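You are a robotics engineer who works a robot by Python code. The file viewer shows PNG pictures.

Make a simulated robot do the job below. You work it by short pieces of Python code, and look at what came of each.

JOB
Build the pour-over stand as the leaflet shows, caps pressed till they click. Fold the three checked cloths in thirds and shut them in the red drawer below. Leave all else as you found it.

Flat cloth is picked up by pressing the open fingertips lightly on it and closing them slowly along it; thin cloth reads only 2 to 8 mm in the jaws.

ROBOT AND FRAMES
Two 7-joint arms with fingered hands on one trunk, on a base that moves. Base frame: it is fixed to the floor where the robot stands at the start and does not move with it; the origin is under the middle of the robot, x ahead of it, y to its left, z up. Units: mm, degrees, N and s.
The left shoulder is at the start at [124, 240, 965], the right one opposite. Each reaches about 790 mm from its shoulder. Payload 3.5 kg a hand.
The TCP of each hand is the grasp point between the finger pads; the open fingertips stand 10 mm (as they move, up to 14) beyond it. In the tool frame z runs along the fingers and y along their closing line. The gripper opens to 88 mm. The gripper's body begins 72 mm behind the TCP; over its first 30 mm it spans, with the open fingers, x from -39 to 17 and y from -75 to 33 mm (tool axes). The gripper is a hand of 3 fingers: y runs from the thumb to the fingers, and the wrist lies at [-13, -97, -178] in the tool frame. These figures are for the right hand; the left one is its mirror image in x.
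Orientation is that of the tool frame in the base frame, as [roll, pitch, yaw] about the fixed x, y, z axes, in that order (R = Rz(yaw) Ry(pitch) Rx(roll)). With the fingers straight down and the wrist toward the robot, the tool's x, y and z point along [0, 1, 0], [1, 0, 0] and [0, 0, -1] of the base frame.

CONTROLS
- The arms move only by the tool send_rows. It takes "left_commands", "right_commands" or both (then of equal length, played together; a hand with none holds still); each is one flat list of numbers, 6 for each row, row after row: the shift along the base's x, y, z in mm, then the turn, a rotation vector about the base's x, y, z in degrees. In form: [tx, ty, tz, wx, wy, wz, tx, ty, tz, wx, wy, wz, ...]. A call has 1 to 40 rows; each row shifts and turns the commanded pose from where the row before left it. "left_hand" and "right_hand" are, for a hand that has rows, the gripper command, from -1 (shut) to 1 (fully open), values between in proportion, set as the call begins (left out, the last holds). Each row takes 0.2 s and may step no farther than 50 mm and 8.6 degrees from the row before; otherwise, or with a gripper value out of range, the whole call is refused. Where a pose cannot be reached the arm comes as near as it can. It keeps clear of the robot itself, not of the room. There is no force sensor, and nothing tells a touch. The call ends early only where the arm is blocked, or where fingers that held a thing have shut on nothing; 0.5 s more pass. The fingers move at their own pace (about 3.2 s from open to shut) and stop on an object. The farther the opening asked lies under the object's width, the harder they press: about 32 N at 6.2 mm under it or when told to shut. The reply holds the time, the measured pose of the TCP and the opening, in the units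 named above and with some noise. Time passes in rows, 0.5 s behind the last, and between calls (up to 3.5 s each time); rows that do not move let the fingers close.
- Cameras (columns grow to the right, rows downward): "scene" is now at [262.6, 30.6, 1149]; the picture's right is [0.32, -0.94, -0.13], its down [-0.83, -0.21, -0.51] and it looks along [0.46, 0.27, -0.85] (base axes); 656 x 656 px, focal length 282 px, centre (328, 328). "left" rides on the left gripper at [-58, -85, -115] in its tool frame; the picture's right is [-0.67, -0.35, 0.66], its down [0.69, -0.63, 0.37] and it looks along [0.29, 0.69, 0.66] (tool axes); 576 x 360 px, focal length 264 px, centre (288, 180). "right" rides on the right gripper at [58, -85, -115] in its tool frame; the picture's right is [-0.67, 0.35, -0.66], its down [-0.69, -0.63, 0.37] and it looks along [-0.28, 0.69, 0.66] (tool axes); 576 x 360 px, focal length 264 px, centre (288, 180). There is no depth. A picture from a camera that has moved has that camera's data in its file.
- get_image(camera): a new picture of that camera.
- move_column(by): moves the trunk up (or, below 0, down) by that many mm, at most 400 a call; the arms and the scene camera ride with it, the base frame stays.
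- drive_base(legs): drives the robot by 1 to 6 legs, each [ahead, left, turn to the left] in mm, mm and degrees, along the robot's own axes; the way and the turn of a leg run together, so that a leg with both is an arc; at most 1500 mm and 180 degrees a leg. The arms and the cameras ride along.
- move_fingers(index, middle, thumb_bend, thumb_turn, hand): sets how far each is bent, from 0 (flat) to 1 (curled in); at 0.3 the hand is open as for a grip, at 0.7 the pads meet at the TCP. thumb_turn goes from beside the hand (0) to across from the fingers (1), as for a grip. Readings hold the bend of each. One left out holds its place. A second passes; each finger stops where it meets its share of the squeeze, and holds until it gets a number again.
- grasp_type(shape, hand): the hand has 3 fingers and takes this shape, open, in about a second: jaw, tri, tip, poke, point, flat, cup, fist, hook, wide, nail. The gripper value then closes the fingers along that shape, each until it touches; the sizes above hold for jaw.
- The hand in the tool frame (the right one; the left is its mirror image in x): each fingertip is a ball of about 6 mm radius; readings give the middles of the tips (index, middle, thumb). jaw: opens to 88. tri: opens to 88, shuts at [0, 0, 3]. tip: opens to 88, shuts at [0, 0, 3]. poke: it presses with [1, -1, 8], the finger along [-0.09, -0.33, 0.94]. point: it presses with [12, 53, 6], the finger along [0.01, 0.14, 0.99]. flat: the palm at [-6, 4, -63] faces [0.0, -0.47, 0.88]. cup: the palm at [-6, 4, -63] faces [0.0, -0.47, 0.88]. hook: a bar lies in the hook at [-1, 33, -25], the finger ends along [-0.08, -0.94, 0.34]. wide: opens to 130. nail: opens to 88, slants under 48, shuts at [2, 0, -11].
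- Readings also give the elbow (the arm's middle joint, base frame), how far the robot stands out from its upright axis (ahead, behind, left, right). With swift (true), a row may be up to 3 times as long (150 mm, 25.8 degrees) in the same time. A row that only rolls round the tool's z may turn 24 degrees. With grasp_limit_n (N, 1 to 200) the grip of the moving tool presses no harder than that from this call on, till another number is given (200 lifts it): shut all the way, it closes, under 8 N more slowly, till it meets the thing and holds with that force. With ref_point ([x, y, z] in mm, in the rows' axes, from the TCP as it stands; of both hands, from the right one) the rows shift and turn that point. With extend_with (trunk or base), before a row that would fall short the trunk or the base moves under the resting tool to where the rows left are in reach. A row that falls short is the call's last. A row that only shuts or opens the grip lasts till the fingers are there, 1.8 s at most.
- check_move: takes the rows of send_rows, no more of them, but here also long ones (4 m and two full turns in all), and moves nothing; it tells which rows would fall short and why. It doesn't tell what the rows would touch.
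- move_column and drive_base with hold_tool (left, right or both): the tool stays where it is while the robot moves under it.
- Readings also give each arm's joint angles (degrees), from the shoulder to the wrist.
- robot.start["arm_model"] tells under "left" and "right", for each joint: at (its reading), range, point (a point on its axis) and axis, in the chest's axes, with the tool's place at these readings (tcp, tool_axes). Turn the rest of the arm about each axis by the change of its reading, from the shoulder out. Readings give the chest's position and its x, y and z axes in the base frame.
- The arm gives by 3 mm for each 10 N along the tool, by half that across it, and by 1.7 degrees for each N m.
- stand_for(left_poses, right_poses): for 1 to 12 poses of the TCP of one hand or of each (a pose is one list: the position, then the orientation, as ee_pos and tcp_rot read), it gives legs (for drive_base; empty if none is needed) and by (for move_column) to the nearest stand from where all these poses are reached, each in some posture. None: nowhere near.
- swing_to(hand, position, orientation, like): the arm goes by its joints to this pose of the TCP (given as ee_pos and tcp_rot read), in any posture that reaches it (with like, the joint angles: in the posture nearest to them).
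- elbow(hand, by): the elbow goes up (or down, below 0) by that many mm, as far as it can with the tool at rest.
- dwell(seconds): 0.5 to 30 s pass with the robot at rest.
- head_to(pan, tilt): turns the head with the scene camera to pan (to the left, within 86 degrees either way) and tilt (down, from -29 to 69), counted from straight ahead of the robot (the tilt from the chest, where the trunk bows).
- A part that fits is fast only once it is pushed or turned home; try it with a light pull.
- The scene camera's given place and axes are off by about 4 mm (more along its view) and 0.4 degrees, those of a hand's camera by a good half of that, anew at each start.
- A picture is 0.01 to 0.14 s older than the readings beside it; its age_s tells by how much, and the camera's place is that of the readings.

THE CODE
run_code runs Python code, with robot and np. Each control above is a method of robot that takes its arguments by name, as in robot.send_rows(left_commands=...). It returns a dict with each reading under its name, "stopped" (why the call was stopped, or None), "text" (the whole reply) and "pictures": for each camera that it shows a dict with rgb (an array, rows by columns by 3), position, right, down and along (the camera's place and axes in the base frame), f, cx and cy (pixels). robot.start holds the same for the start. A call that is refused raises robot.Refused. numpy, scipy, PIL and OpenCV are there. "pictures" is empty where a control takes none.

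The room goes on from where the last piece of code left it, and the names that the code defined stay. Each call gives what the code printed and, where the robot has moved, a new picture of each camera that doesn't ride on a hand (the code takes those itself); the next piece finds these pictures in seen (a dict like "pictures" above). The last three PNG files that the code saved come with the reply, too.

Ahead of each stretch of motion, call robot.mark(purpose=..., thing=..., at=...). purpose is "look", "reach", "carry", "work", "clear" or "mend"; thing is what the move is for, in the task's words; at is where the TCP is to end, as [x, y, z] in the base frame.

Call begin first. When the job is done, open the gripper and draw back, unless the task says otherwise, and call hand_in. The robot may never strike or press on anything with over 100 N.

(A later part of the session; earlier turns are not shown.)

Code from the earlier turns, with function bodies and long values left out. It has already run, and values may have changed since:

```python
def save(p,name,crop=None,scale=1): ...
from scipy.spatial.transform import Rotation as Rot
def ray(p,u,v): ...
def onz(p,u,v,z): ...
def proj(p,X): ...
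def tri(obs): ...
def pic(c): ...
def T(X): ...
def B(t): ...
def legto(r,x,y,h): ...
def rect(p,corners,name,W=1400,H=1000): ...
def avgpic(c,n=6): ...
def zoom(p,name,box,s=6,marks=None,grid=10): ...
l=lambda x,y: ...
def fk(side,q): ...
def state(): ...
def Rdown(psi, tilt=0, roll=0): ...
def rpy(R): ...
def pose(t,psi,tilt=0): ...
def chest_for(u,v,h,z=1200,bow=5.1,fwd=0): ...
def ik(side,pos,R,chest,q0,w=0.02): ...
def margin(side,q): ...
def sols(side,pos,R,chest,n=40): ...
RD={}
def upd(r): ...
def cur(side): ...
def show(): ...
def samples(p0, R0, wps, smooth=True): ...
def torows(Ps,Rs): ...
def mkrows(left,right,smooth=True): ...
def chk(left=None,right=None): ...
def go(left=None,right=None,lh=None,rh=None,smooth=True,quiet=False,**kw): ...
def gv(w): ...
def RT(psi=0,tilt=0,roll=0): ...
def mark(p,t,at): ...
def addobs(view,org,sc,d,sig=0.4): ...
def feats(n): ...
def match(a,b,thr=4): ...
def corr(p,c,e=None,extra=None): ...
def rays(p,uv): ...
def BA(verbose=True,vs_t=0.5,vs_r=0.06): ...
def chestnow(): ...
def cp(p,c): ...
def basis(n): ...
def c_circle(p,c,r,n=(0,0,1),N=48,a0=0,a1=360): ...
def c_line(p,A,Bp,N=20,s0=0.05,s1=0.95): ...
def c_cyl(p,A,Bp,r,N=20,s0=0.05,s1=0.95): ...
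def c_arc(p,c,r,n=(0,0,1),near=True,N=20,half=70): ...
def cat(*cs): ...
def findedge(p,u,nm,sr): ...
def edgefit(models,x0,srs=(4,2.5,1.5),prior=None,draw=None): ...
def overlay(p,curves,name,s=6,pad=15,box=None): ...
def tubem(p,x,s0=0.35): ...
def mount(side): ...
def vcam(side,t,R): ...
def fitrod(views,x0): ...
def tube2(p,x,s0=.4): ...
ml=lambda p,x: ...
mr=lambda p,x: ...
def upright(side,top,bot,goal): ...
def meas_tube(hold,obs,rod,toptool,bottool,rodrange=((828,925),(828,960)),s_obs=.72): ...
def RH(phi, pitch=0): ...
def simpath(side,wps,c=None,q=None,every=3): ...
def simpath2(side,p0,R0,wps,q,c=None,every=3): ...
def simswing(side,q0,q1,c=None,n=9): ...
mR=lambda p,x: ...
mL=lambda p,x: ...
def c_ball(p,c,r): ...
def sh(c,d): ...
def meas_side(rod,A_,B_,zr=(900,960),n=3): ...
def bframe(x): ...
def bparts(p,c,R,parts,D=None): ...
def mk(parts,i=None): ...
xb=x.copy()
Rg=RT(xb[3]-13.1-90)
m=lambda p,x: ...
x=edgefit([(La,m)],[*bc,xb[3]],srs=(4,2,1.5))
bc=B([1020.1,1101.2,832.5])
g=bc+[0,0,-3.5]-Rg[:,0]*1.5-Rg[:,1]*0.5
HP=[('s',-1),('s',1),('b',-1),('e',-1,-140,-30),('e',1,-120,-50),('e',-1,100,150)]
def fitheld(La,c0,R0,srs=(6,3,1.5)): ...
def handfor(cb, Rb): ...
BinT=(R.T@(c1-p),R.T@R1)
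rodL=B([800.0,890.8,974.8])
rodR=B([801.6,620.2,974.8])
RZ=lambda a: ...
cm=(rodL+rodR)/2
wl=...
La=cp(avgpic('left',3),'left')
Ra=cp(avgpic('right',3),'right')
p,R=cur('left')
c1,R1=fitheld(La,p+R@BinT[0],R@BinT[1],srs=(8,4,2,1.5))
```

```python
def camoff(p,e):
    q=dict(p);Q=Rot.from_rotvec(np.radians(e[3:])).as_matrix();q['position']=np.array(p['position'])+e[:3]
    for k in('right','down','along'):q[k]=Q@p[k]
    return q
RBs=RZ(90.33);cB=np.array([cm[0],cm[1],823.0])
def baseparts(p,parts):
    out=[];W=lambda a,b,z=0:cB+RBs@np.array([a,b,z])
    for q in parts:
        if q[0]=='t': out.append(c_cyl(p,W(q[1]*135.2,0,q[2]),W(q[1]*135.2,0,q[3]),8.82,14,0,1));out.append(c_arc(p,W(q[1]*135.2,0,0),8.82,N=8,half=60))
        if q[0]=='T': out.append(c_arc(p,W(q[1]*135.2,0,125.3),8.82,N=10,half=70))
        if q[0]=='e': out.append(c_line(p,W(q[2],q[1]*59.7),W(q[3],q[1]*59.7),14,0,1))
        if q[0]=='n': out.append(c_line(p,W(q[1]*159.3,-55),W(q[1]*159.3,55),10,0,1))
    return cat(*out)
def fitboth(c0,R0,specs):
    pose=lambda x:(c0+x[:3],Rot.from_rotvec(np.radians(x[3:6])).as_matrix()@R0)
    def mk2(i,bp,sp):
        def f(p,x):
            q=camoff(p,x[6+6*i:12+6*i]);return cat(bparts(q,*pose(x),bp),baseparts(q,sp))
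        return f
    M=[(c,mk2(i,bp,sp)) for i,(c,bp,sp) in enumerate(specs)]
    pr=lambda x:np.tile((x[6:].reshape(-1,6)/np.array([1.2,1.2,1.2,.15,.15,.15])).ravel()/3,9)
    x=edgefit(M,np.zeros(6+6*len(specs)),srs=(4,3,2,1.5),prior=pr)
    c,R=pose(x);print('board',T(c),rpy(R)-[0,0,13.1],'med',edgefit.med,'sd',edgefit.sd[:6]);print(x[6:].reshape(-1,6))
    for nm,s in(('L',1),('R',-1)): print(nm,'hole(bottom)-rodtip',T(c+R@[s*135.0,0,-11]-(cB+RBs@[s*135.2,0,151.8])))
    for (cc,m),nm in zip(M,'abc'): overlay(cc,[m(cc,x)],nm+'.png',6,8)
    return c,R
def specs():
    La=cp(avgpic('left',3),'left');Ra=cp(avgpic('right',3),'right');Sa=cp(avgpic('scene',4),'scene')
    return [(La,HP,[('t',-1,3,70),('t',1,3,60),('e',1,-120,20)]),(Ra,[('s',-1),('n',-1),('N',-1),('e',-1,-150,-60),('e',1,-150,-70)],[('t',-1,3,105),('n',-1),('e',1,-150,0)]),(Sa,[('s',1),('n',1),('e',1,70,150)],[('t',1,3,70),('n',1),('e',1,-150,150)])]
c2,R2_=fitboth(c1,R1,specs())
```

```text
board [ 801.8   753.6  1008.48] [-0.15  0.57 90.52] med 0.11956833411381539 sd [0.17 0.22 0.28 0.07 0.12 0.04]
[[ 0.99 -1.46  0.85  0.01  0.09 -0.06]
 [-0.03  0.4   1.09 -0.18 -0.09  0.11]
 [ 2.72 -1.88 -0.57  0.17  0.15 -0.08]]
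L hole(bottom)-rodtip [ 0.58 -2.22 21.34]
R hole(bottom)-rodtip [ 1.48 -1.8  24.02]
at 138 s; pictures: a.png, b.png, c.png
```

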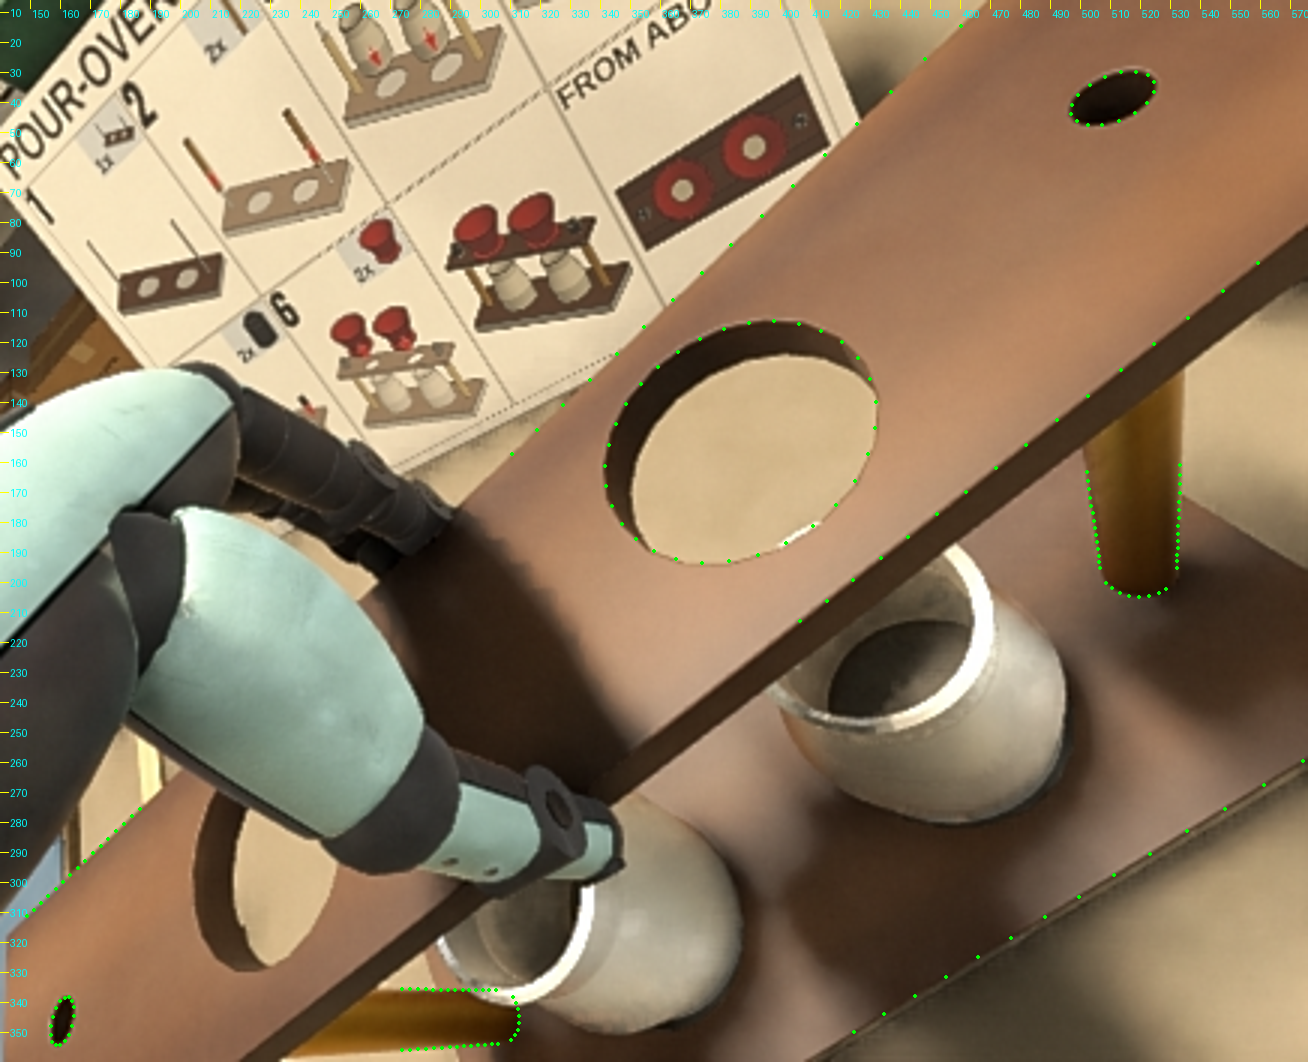

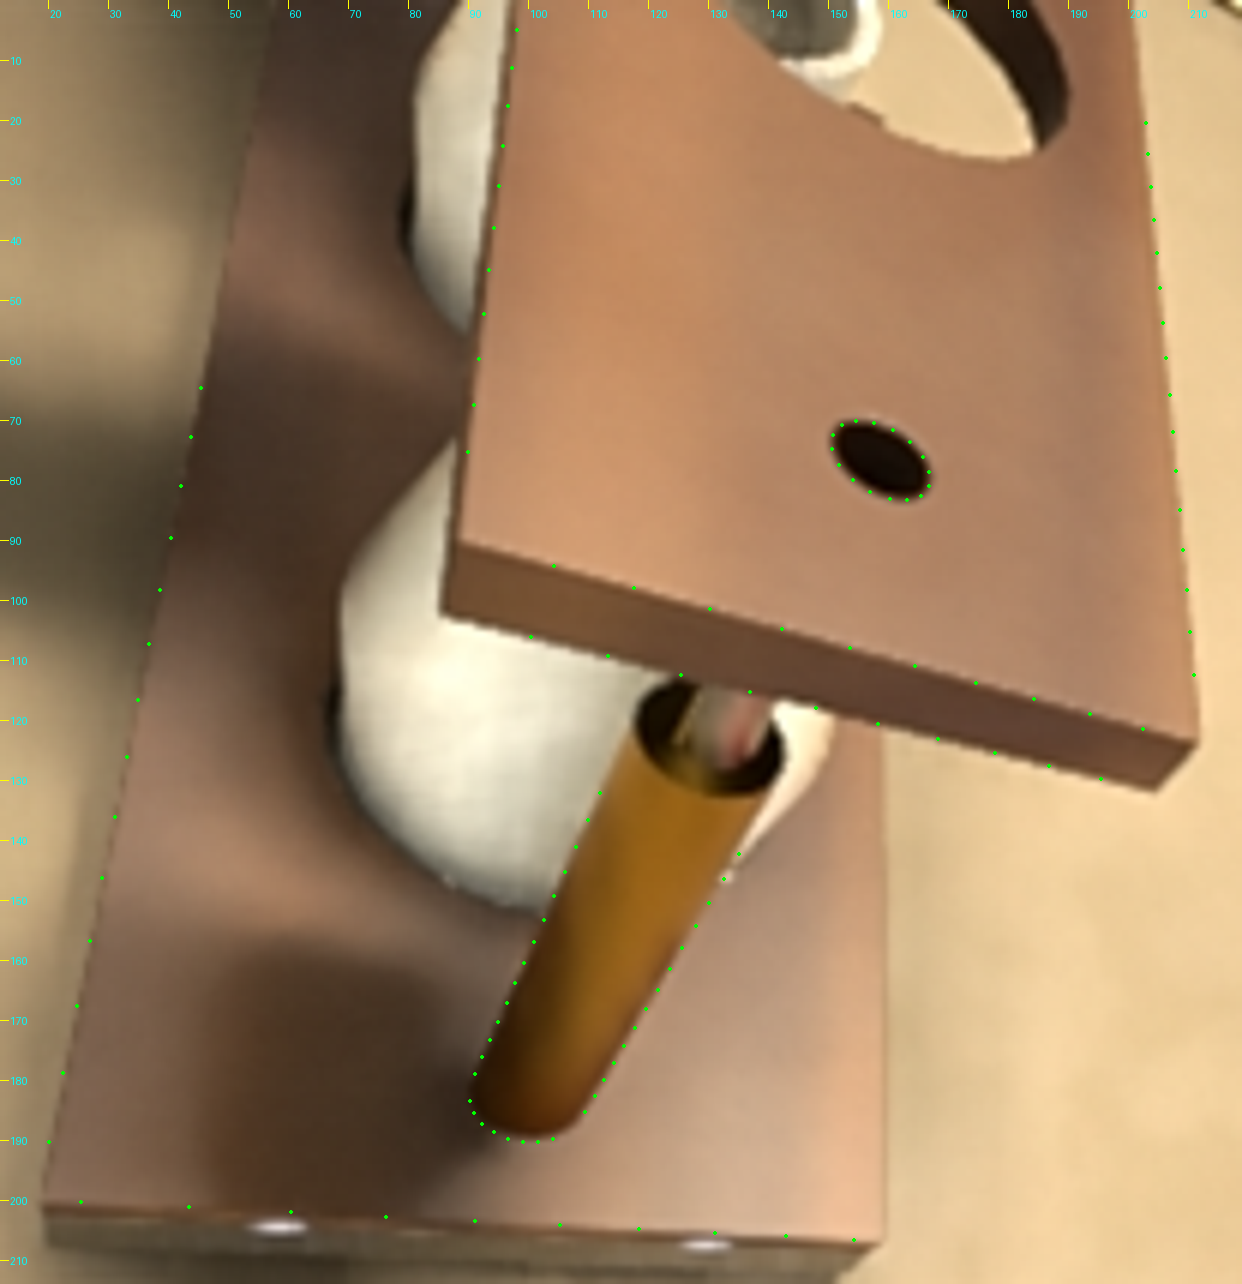

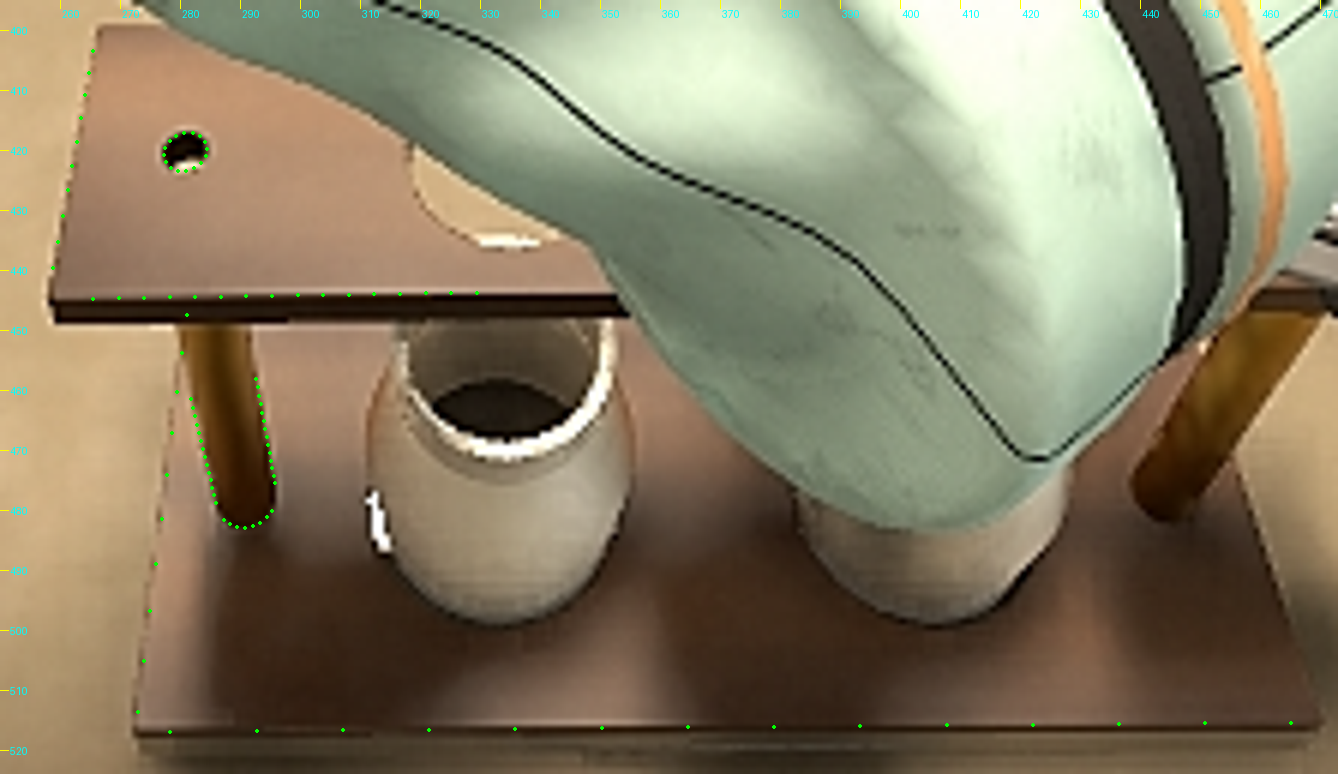

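```python
def boardgoal(c,R,gap):
    p,Rt=cur('left');Q=RBs@R.T;goal=cB+[0,0,151.8+11+gap];return goal-Q@(c-p),Q@Rt
g,Rg=boardgoal(c2,R2_,4)
go(left=[(g,Rg,5,1)])
p,R=cur('left');BinT_=BinT
c2,R2_=fitboth(cB+[0,0,166.8],RBs,specs())
```

```text
left T [799.21 755.42 987.  ] rpy [179.9   3.  103.7] grip 63.5 q [ 112.   26.  -83.  119.  101. -111.  157.] elbow [ 792. 1042. 1234.]
right T [ 861.23  519.83 1028.3 ] rpy [179.8  -0.4 153.3] grip 81.0 q [ 80. 105. -68. 118. 135. -57.  -8.] elbow [ 550.  308. 1232.]
t 139.4 base [423.45 829.61] 12.9 chest [241.3, 906.2, 1139.4]
board [800.75 756.18 989.94] [-0.08 -0.8  89.64] med 0.12465262273261195 sd [0.15 0.21 0.34 0.08 0.13 0.04]
[[ 1.07 -1.54  0.73  0.01  0.1  -0.07]
 [-0.01  0.72  0.86 -0.25 -0.08  0.08]
 [ 2.98 -1.52 -0.65  0.13  0.16 -0.06]]
L hole(bottom)-rodtip [1.59 0.62 6.03]
R hole(bottom)-rodtip [-1.66  1.05  2.25]
at 139 s; pictures: scene, a.png, b.png, c.png
```

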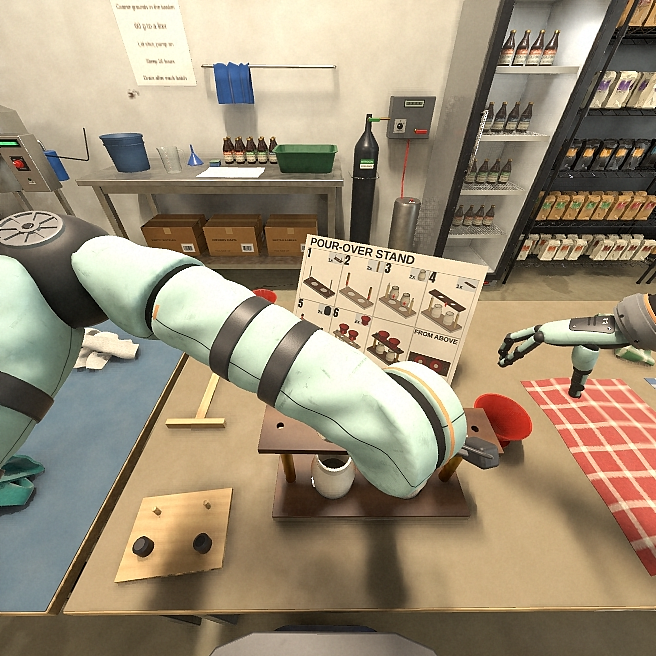

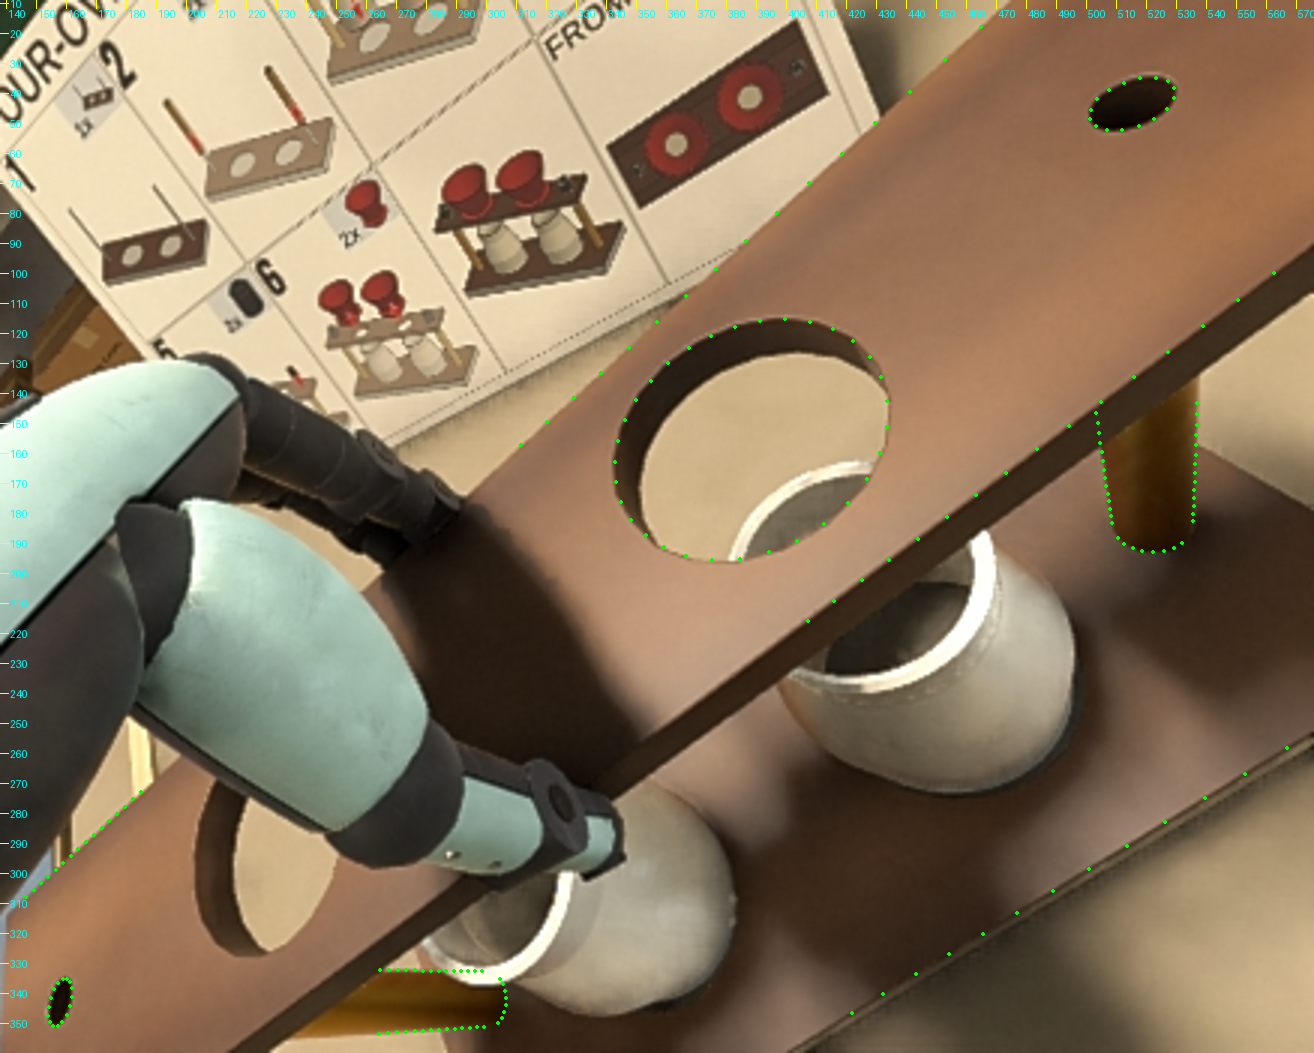

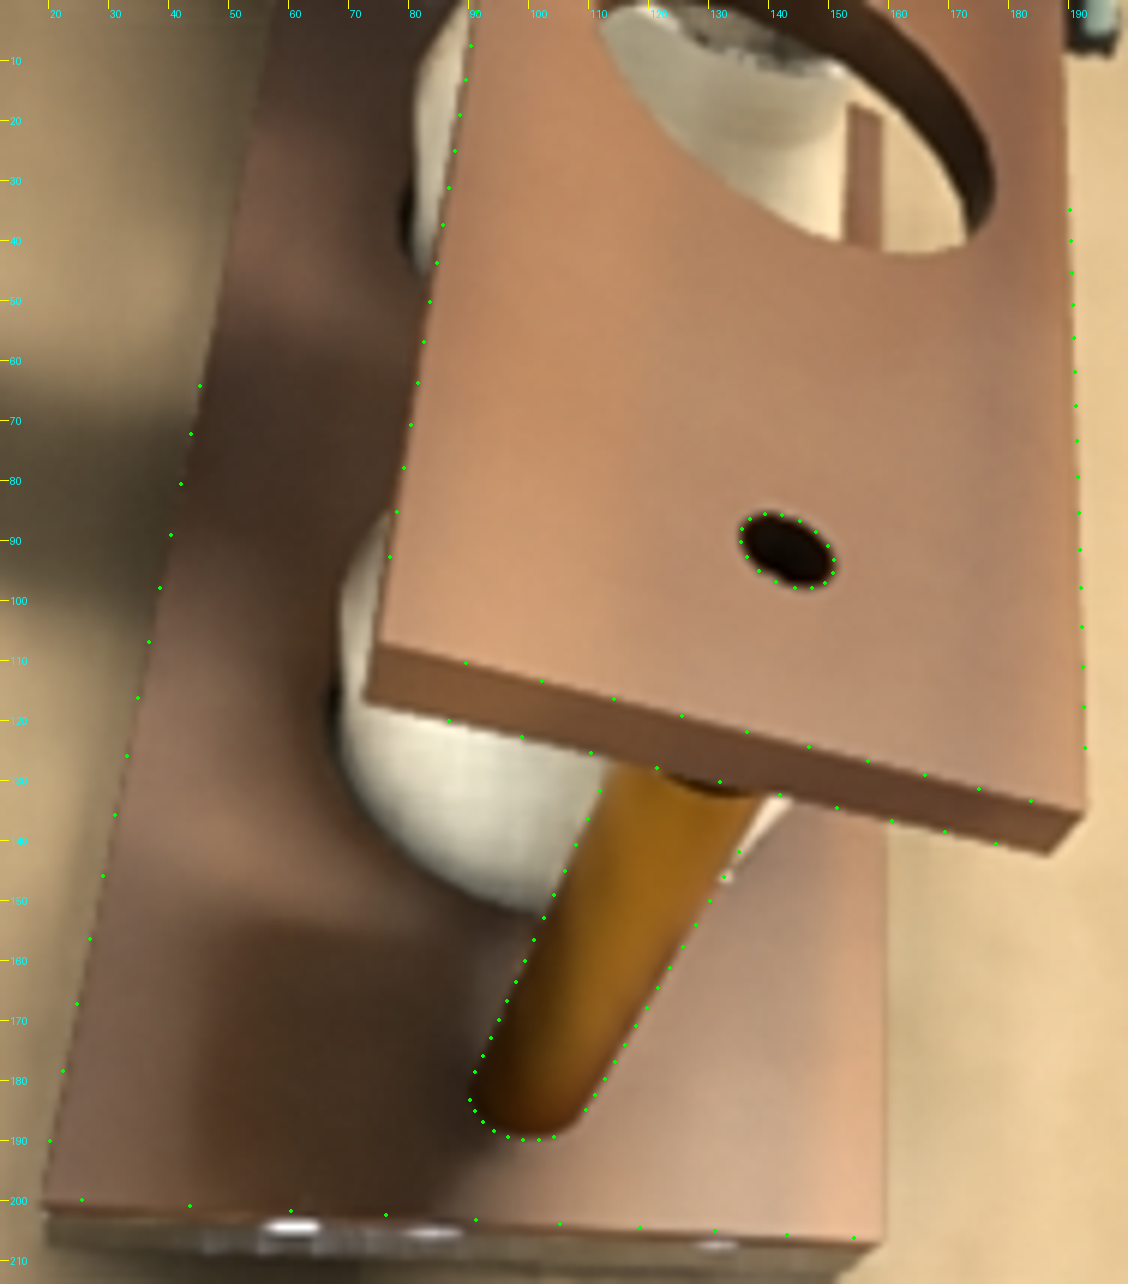

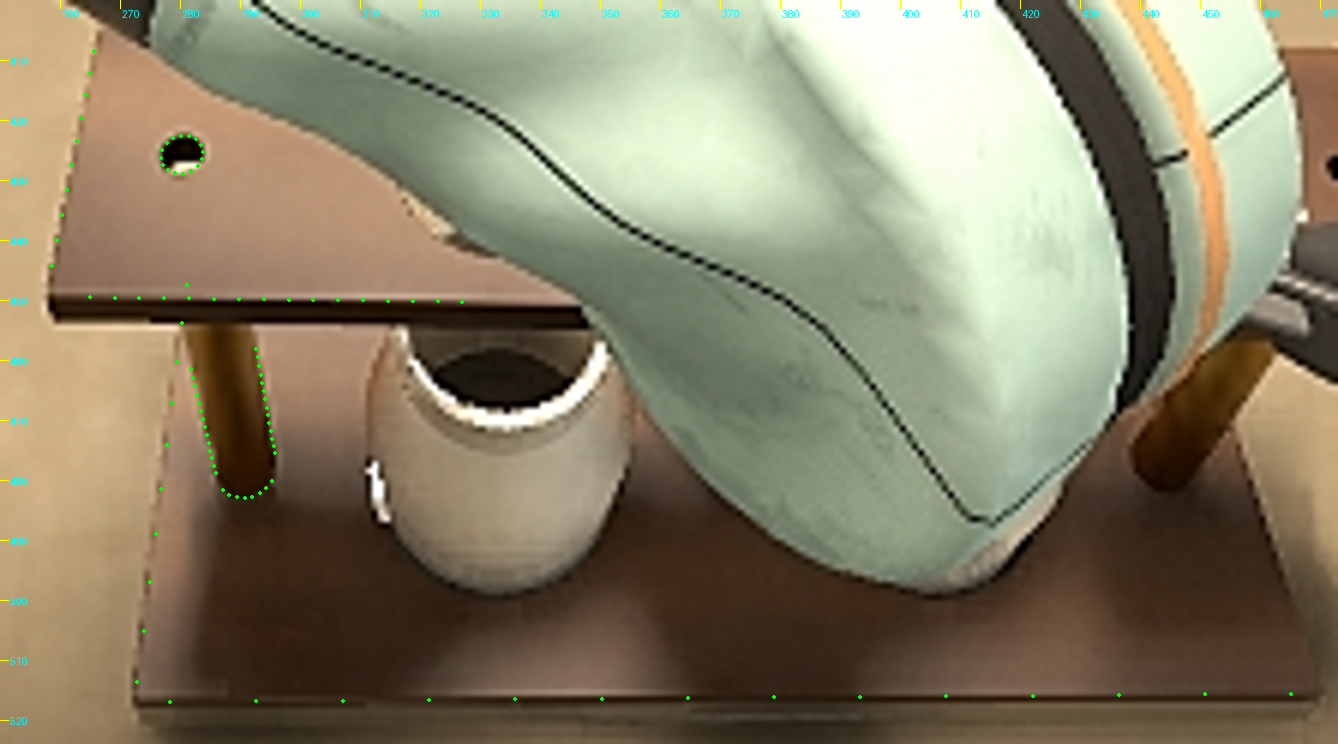

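```python
p,R=cur('left');Q=Rot.from_euler('z',90.33-89.64,degrees=True).as_matrix()
g=np.r_[cB[:2],c2[2]]-Q@(c2-p)
mark("work","top board",g-[0,0,31])
go(left=[(g,Q@R,2,1),('wait',1),(g-[0,0,6.5],Q@R,2)],smooth=False)
c2,R2_=fitboth(np.r_[cB[:2],c2[2]-6.5],Q@R2_,specs());print(RD['left_fingertips'])
```

```text
left T [799.11 754.1  980.2 ] rpy [180.    2.9 104.1] grip 63.9 q [ 112.   25.  -84.  119.  101. -111.  158.] elbow [ 792. 1039. 1230.]
right T [ 861.33  519.81 1028.3 ] rpy [179.8  -0.4 153.3] grip 81.0 q [ 80. 105. -68. 118. 135. -57.  -8.] elbow [ 550.  308. 1232.]
t 141.0 base [423.45 829.61] 12.9 chest [241.4, 906.2, 1139.4]
board [800.8  754.91 982.93] [ 0.24 -0.38 90.55] med 0.12422090838102873 sd [0.16 0.19 0.25 0.07 0.13 0.04]
[[ 1.21 -1.21  1.01 -0.04  0.22 -0.07]
 [ 0.2   0.94  1.04 -0.25 -0.06  0.11]
 [ 3.31 -2.13 -1.36  0.08  0.09  0.27]]
L hole(bottom)-rodtip [-0.56 -0.72 -1.98]
R hole(bottom)-rodtip [ 0.45 -0.31 -3.77]
[[-5.0, 39.1, 4.3], [9.3, 36.7, 4.5], [0.5, -37.5, 3.3]]
at 141 s; pictures: scene, a.png, b.png, c.png
```

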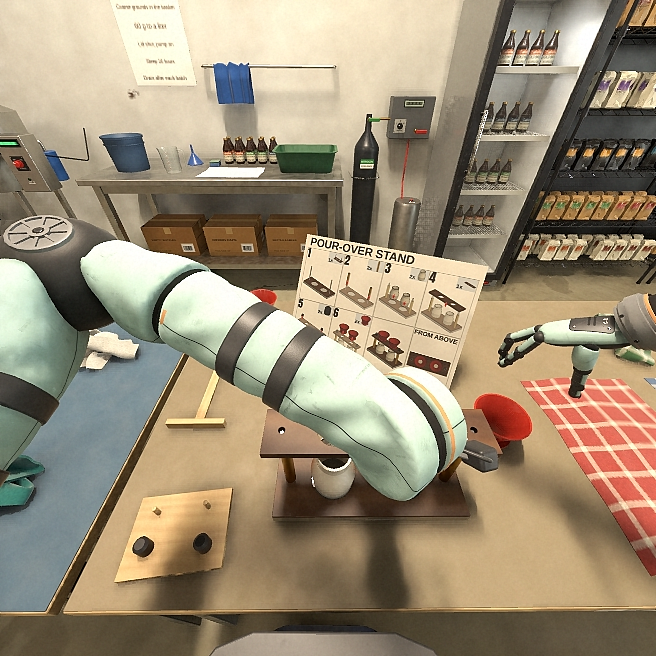

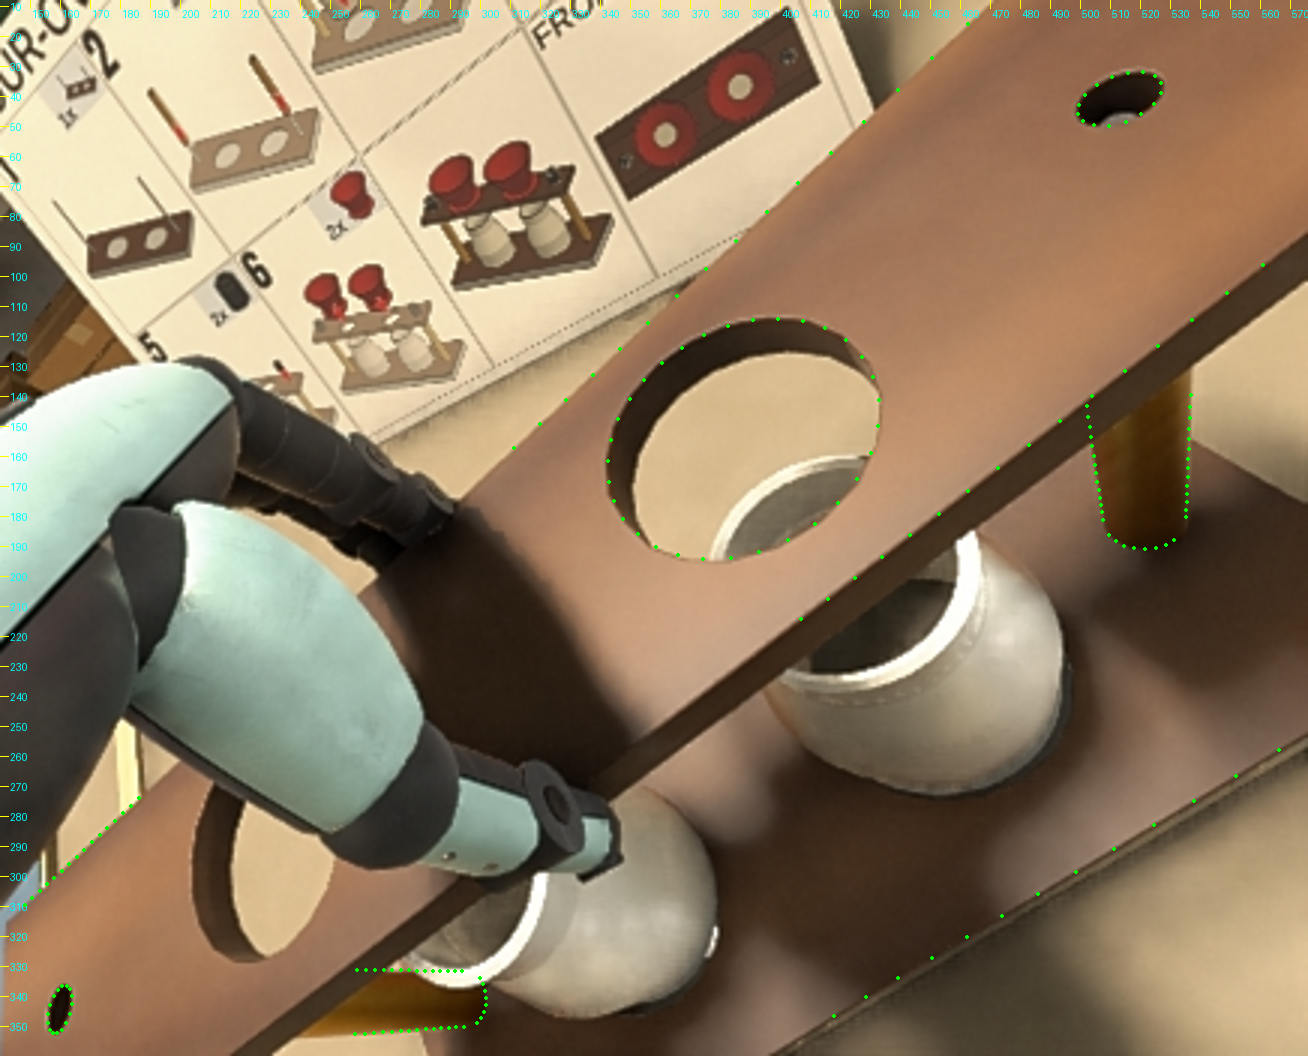

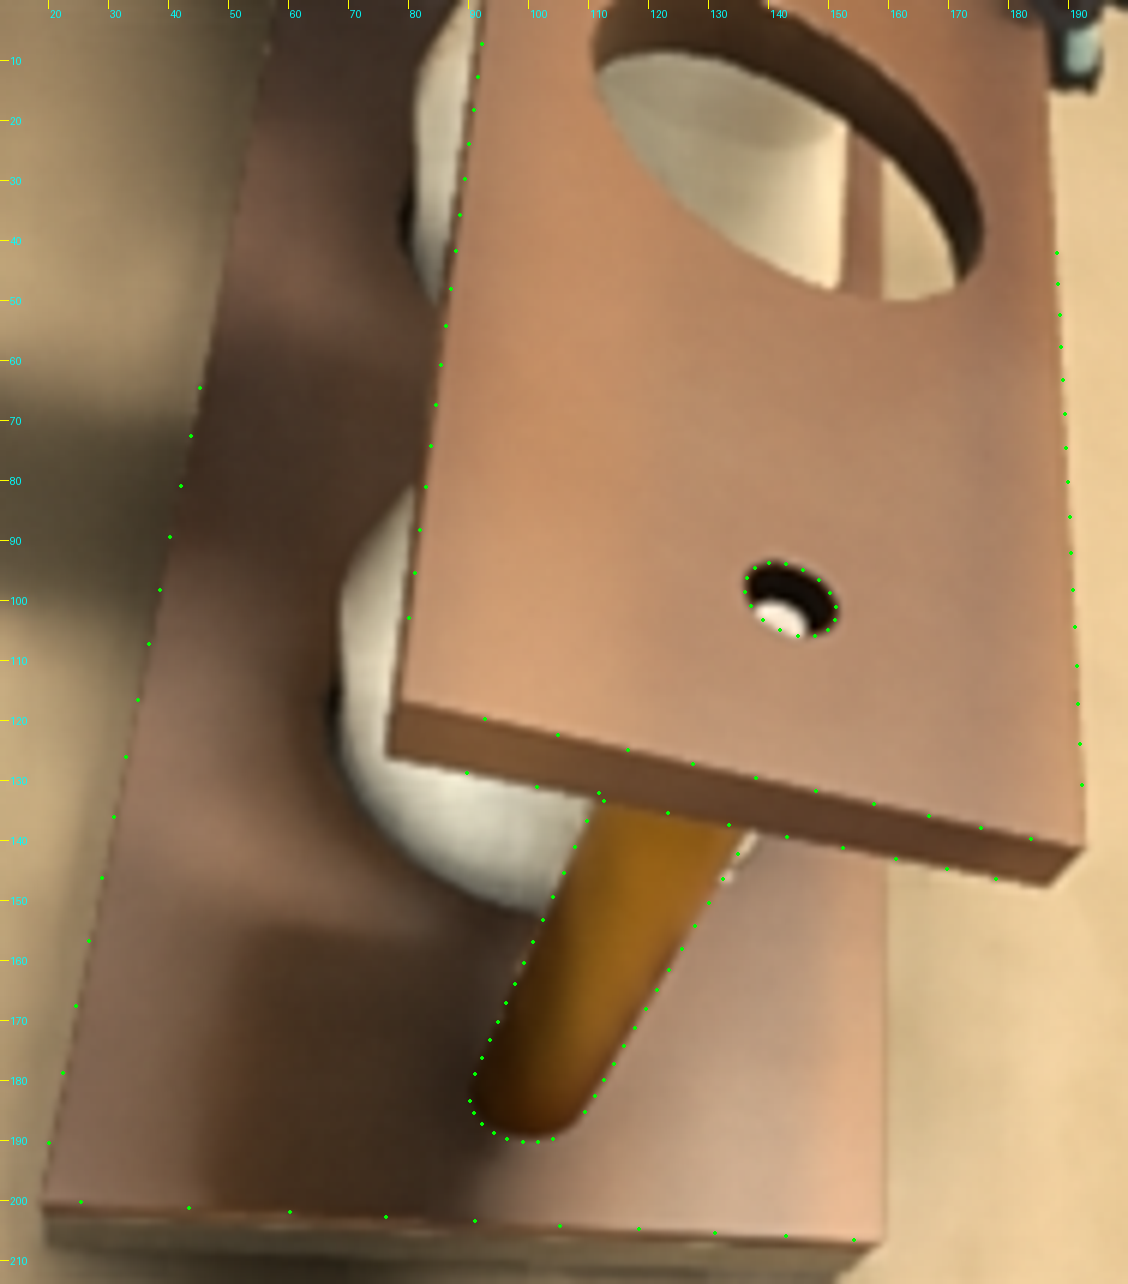

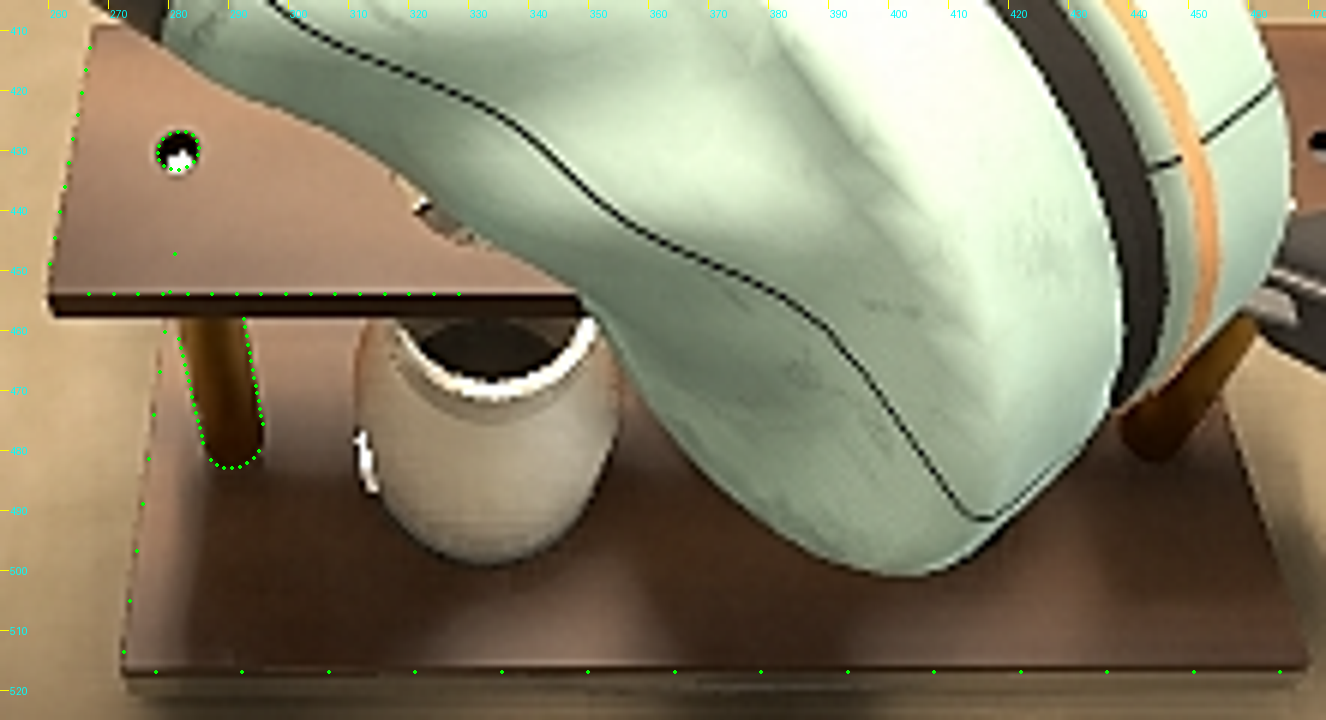

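```python
p,R=cur('left')
go(left=[(p+B([0,.4,-24]),R,4)])
c2,R2_=fitboth(np.r_[cB[:2],959.6],RBs,specs())
```

```text
left T [799.74 754.58 958.3 ] rpy [179.9   3.  104.2] grip 63.9 q [ 110.   24.  -86.  119.   97. -110.  159.] elbow [ 795. 1036. 1215.]
right T [ 861.04  519.87 1028.6 ] rpy [179.8  -0.3 153.3] grip 81.0 q [ 80. 105. -68. 118. 135. -57.  -8.] elbow [ 550.  308. 1232.]
t 142.9 base [423.45 829.61] 12.9 chest [241.0, 906.2, 1139.5]
board [801.26 755.53 961.05] [ 0.01  0.03 90.7 ] med 0.1289300754674974 sd [0.17 0.19 0.36 0.09 0.13 0.05]
[[ 1.11 -1.05  0.93 -0.01  0.2  -0.1 ]
 [ 0.39  1.12  0.34 -0.22 -0.05  0.17]
 [ 3.06 -1.11 -1.87  0.01  0.04  0.19]]
L hole(bottom)-rodtip [ -0.41  -0.18 -24.81]
R hole(bottom)-rodtip [  1.32   0.23 -24.68]
at 143 s; pictures: scene, a.png, b.png, c.png
```

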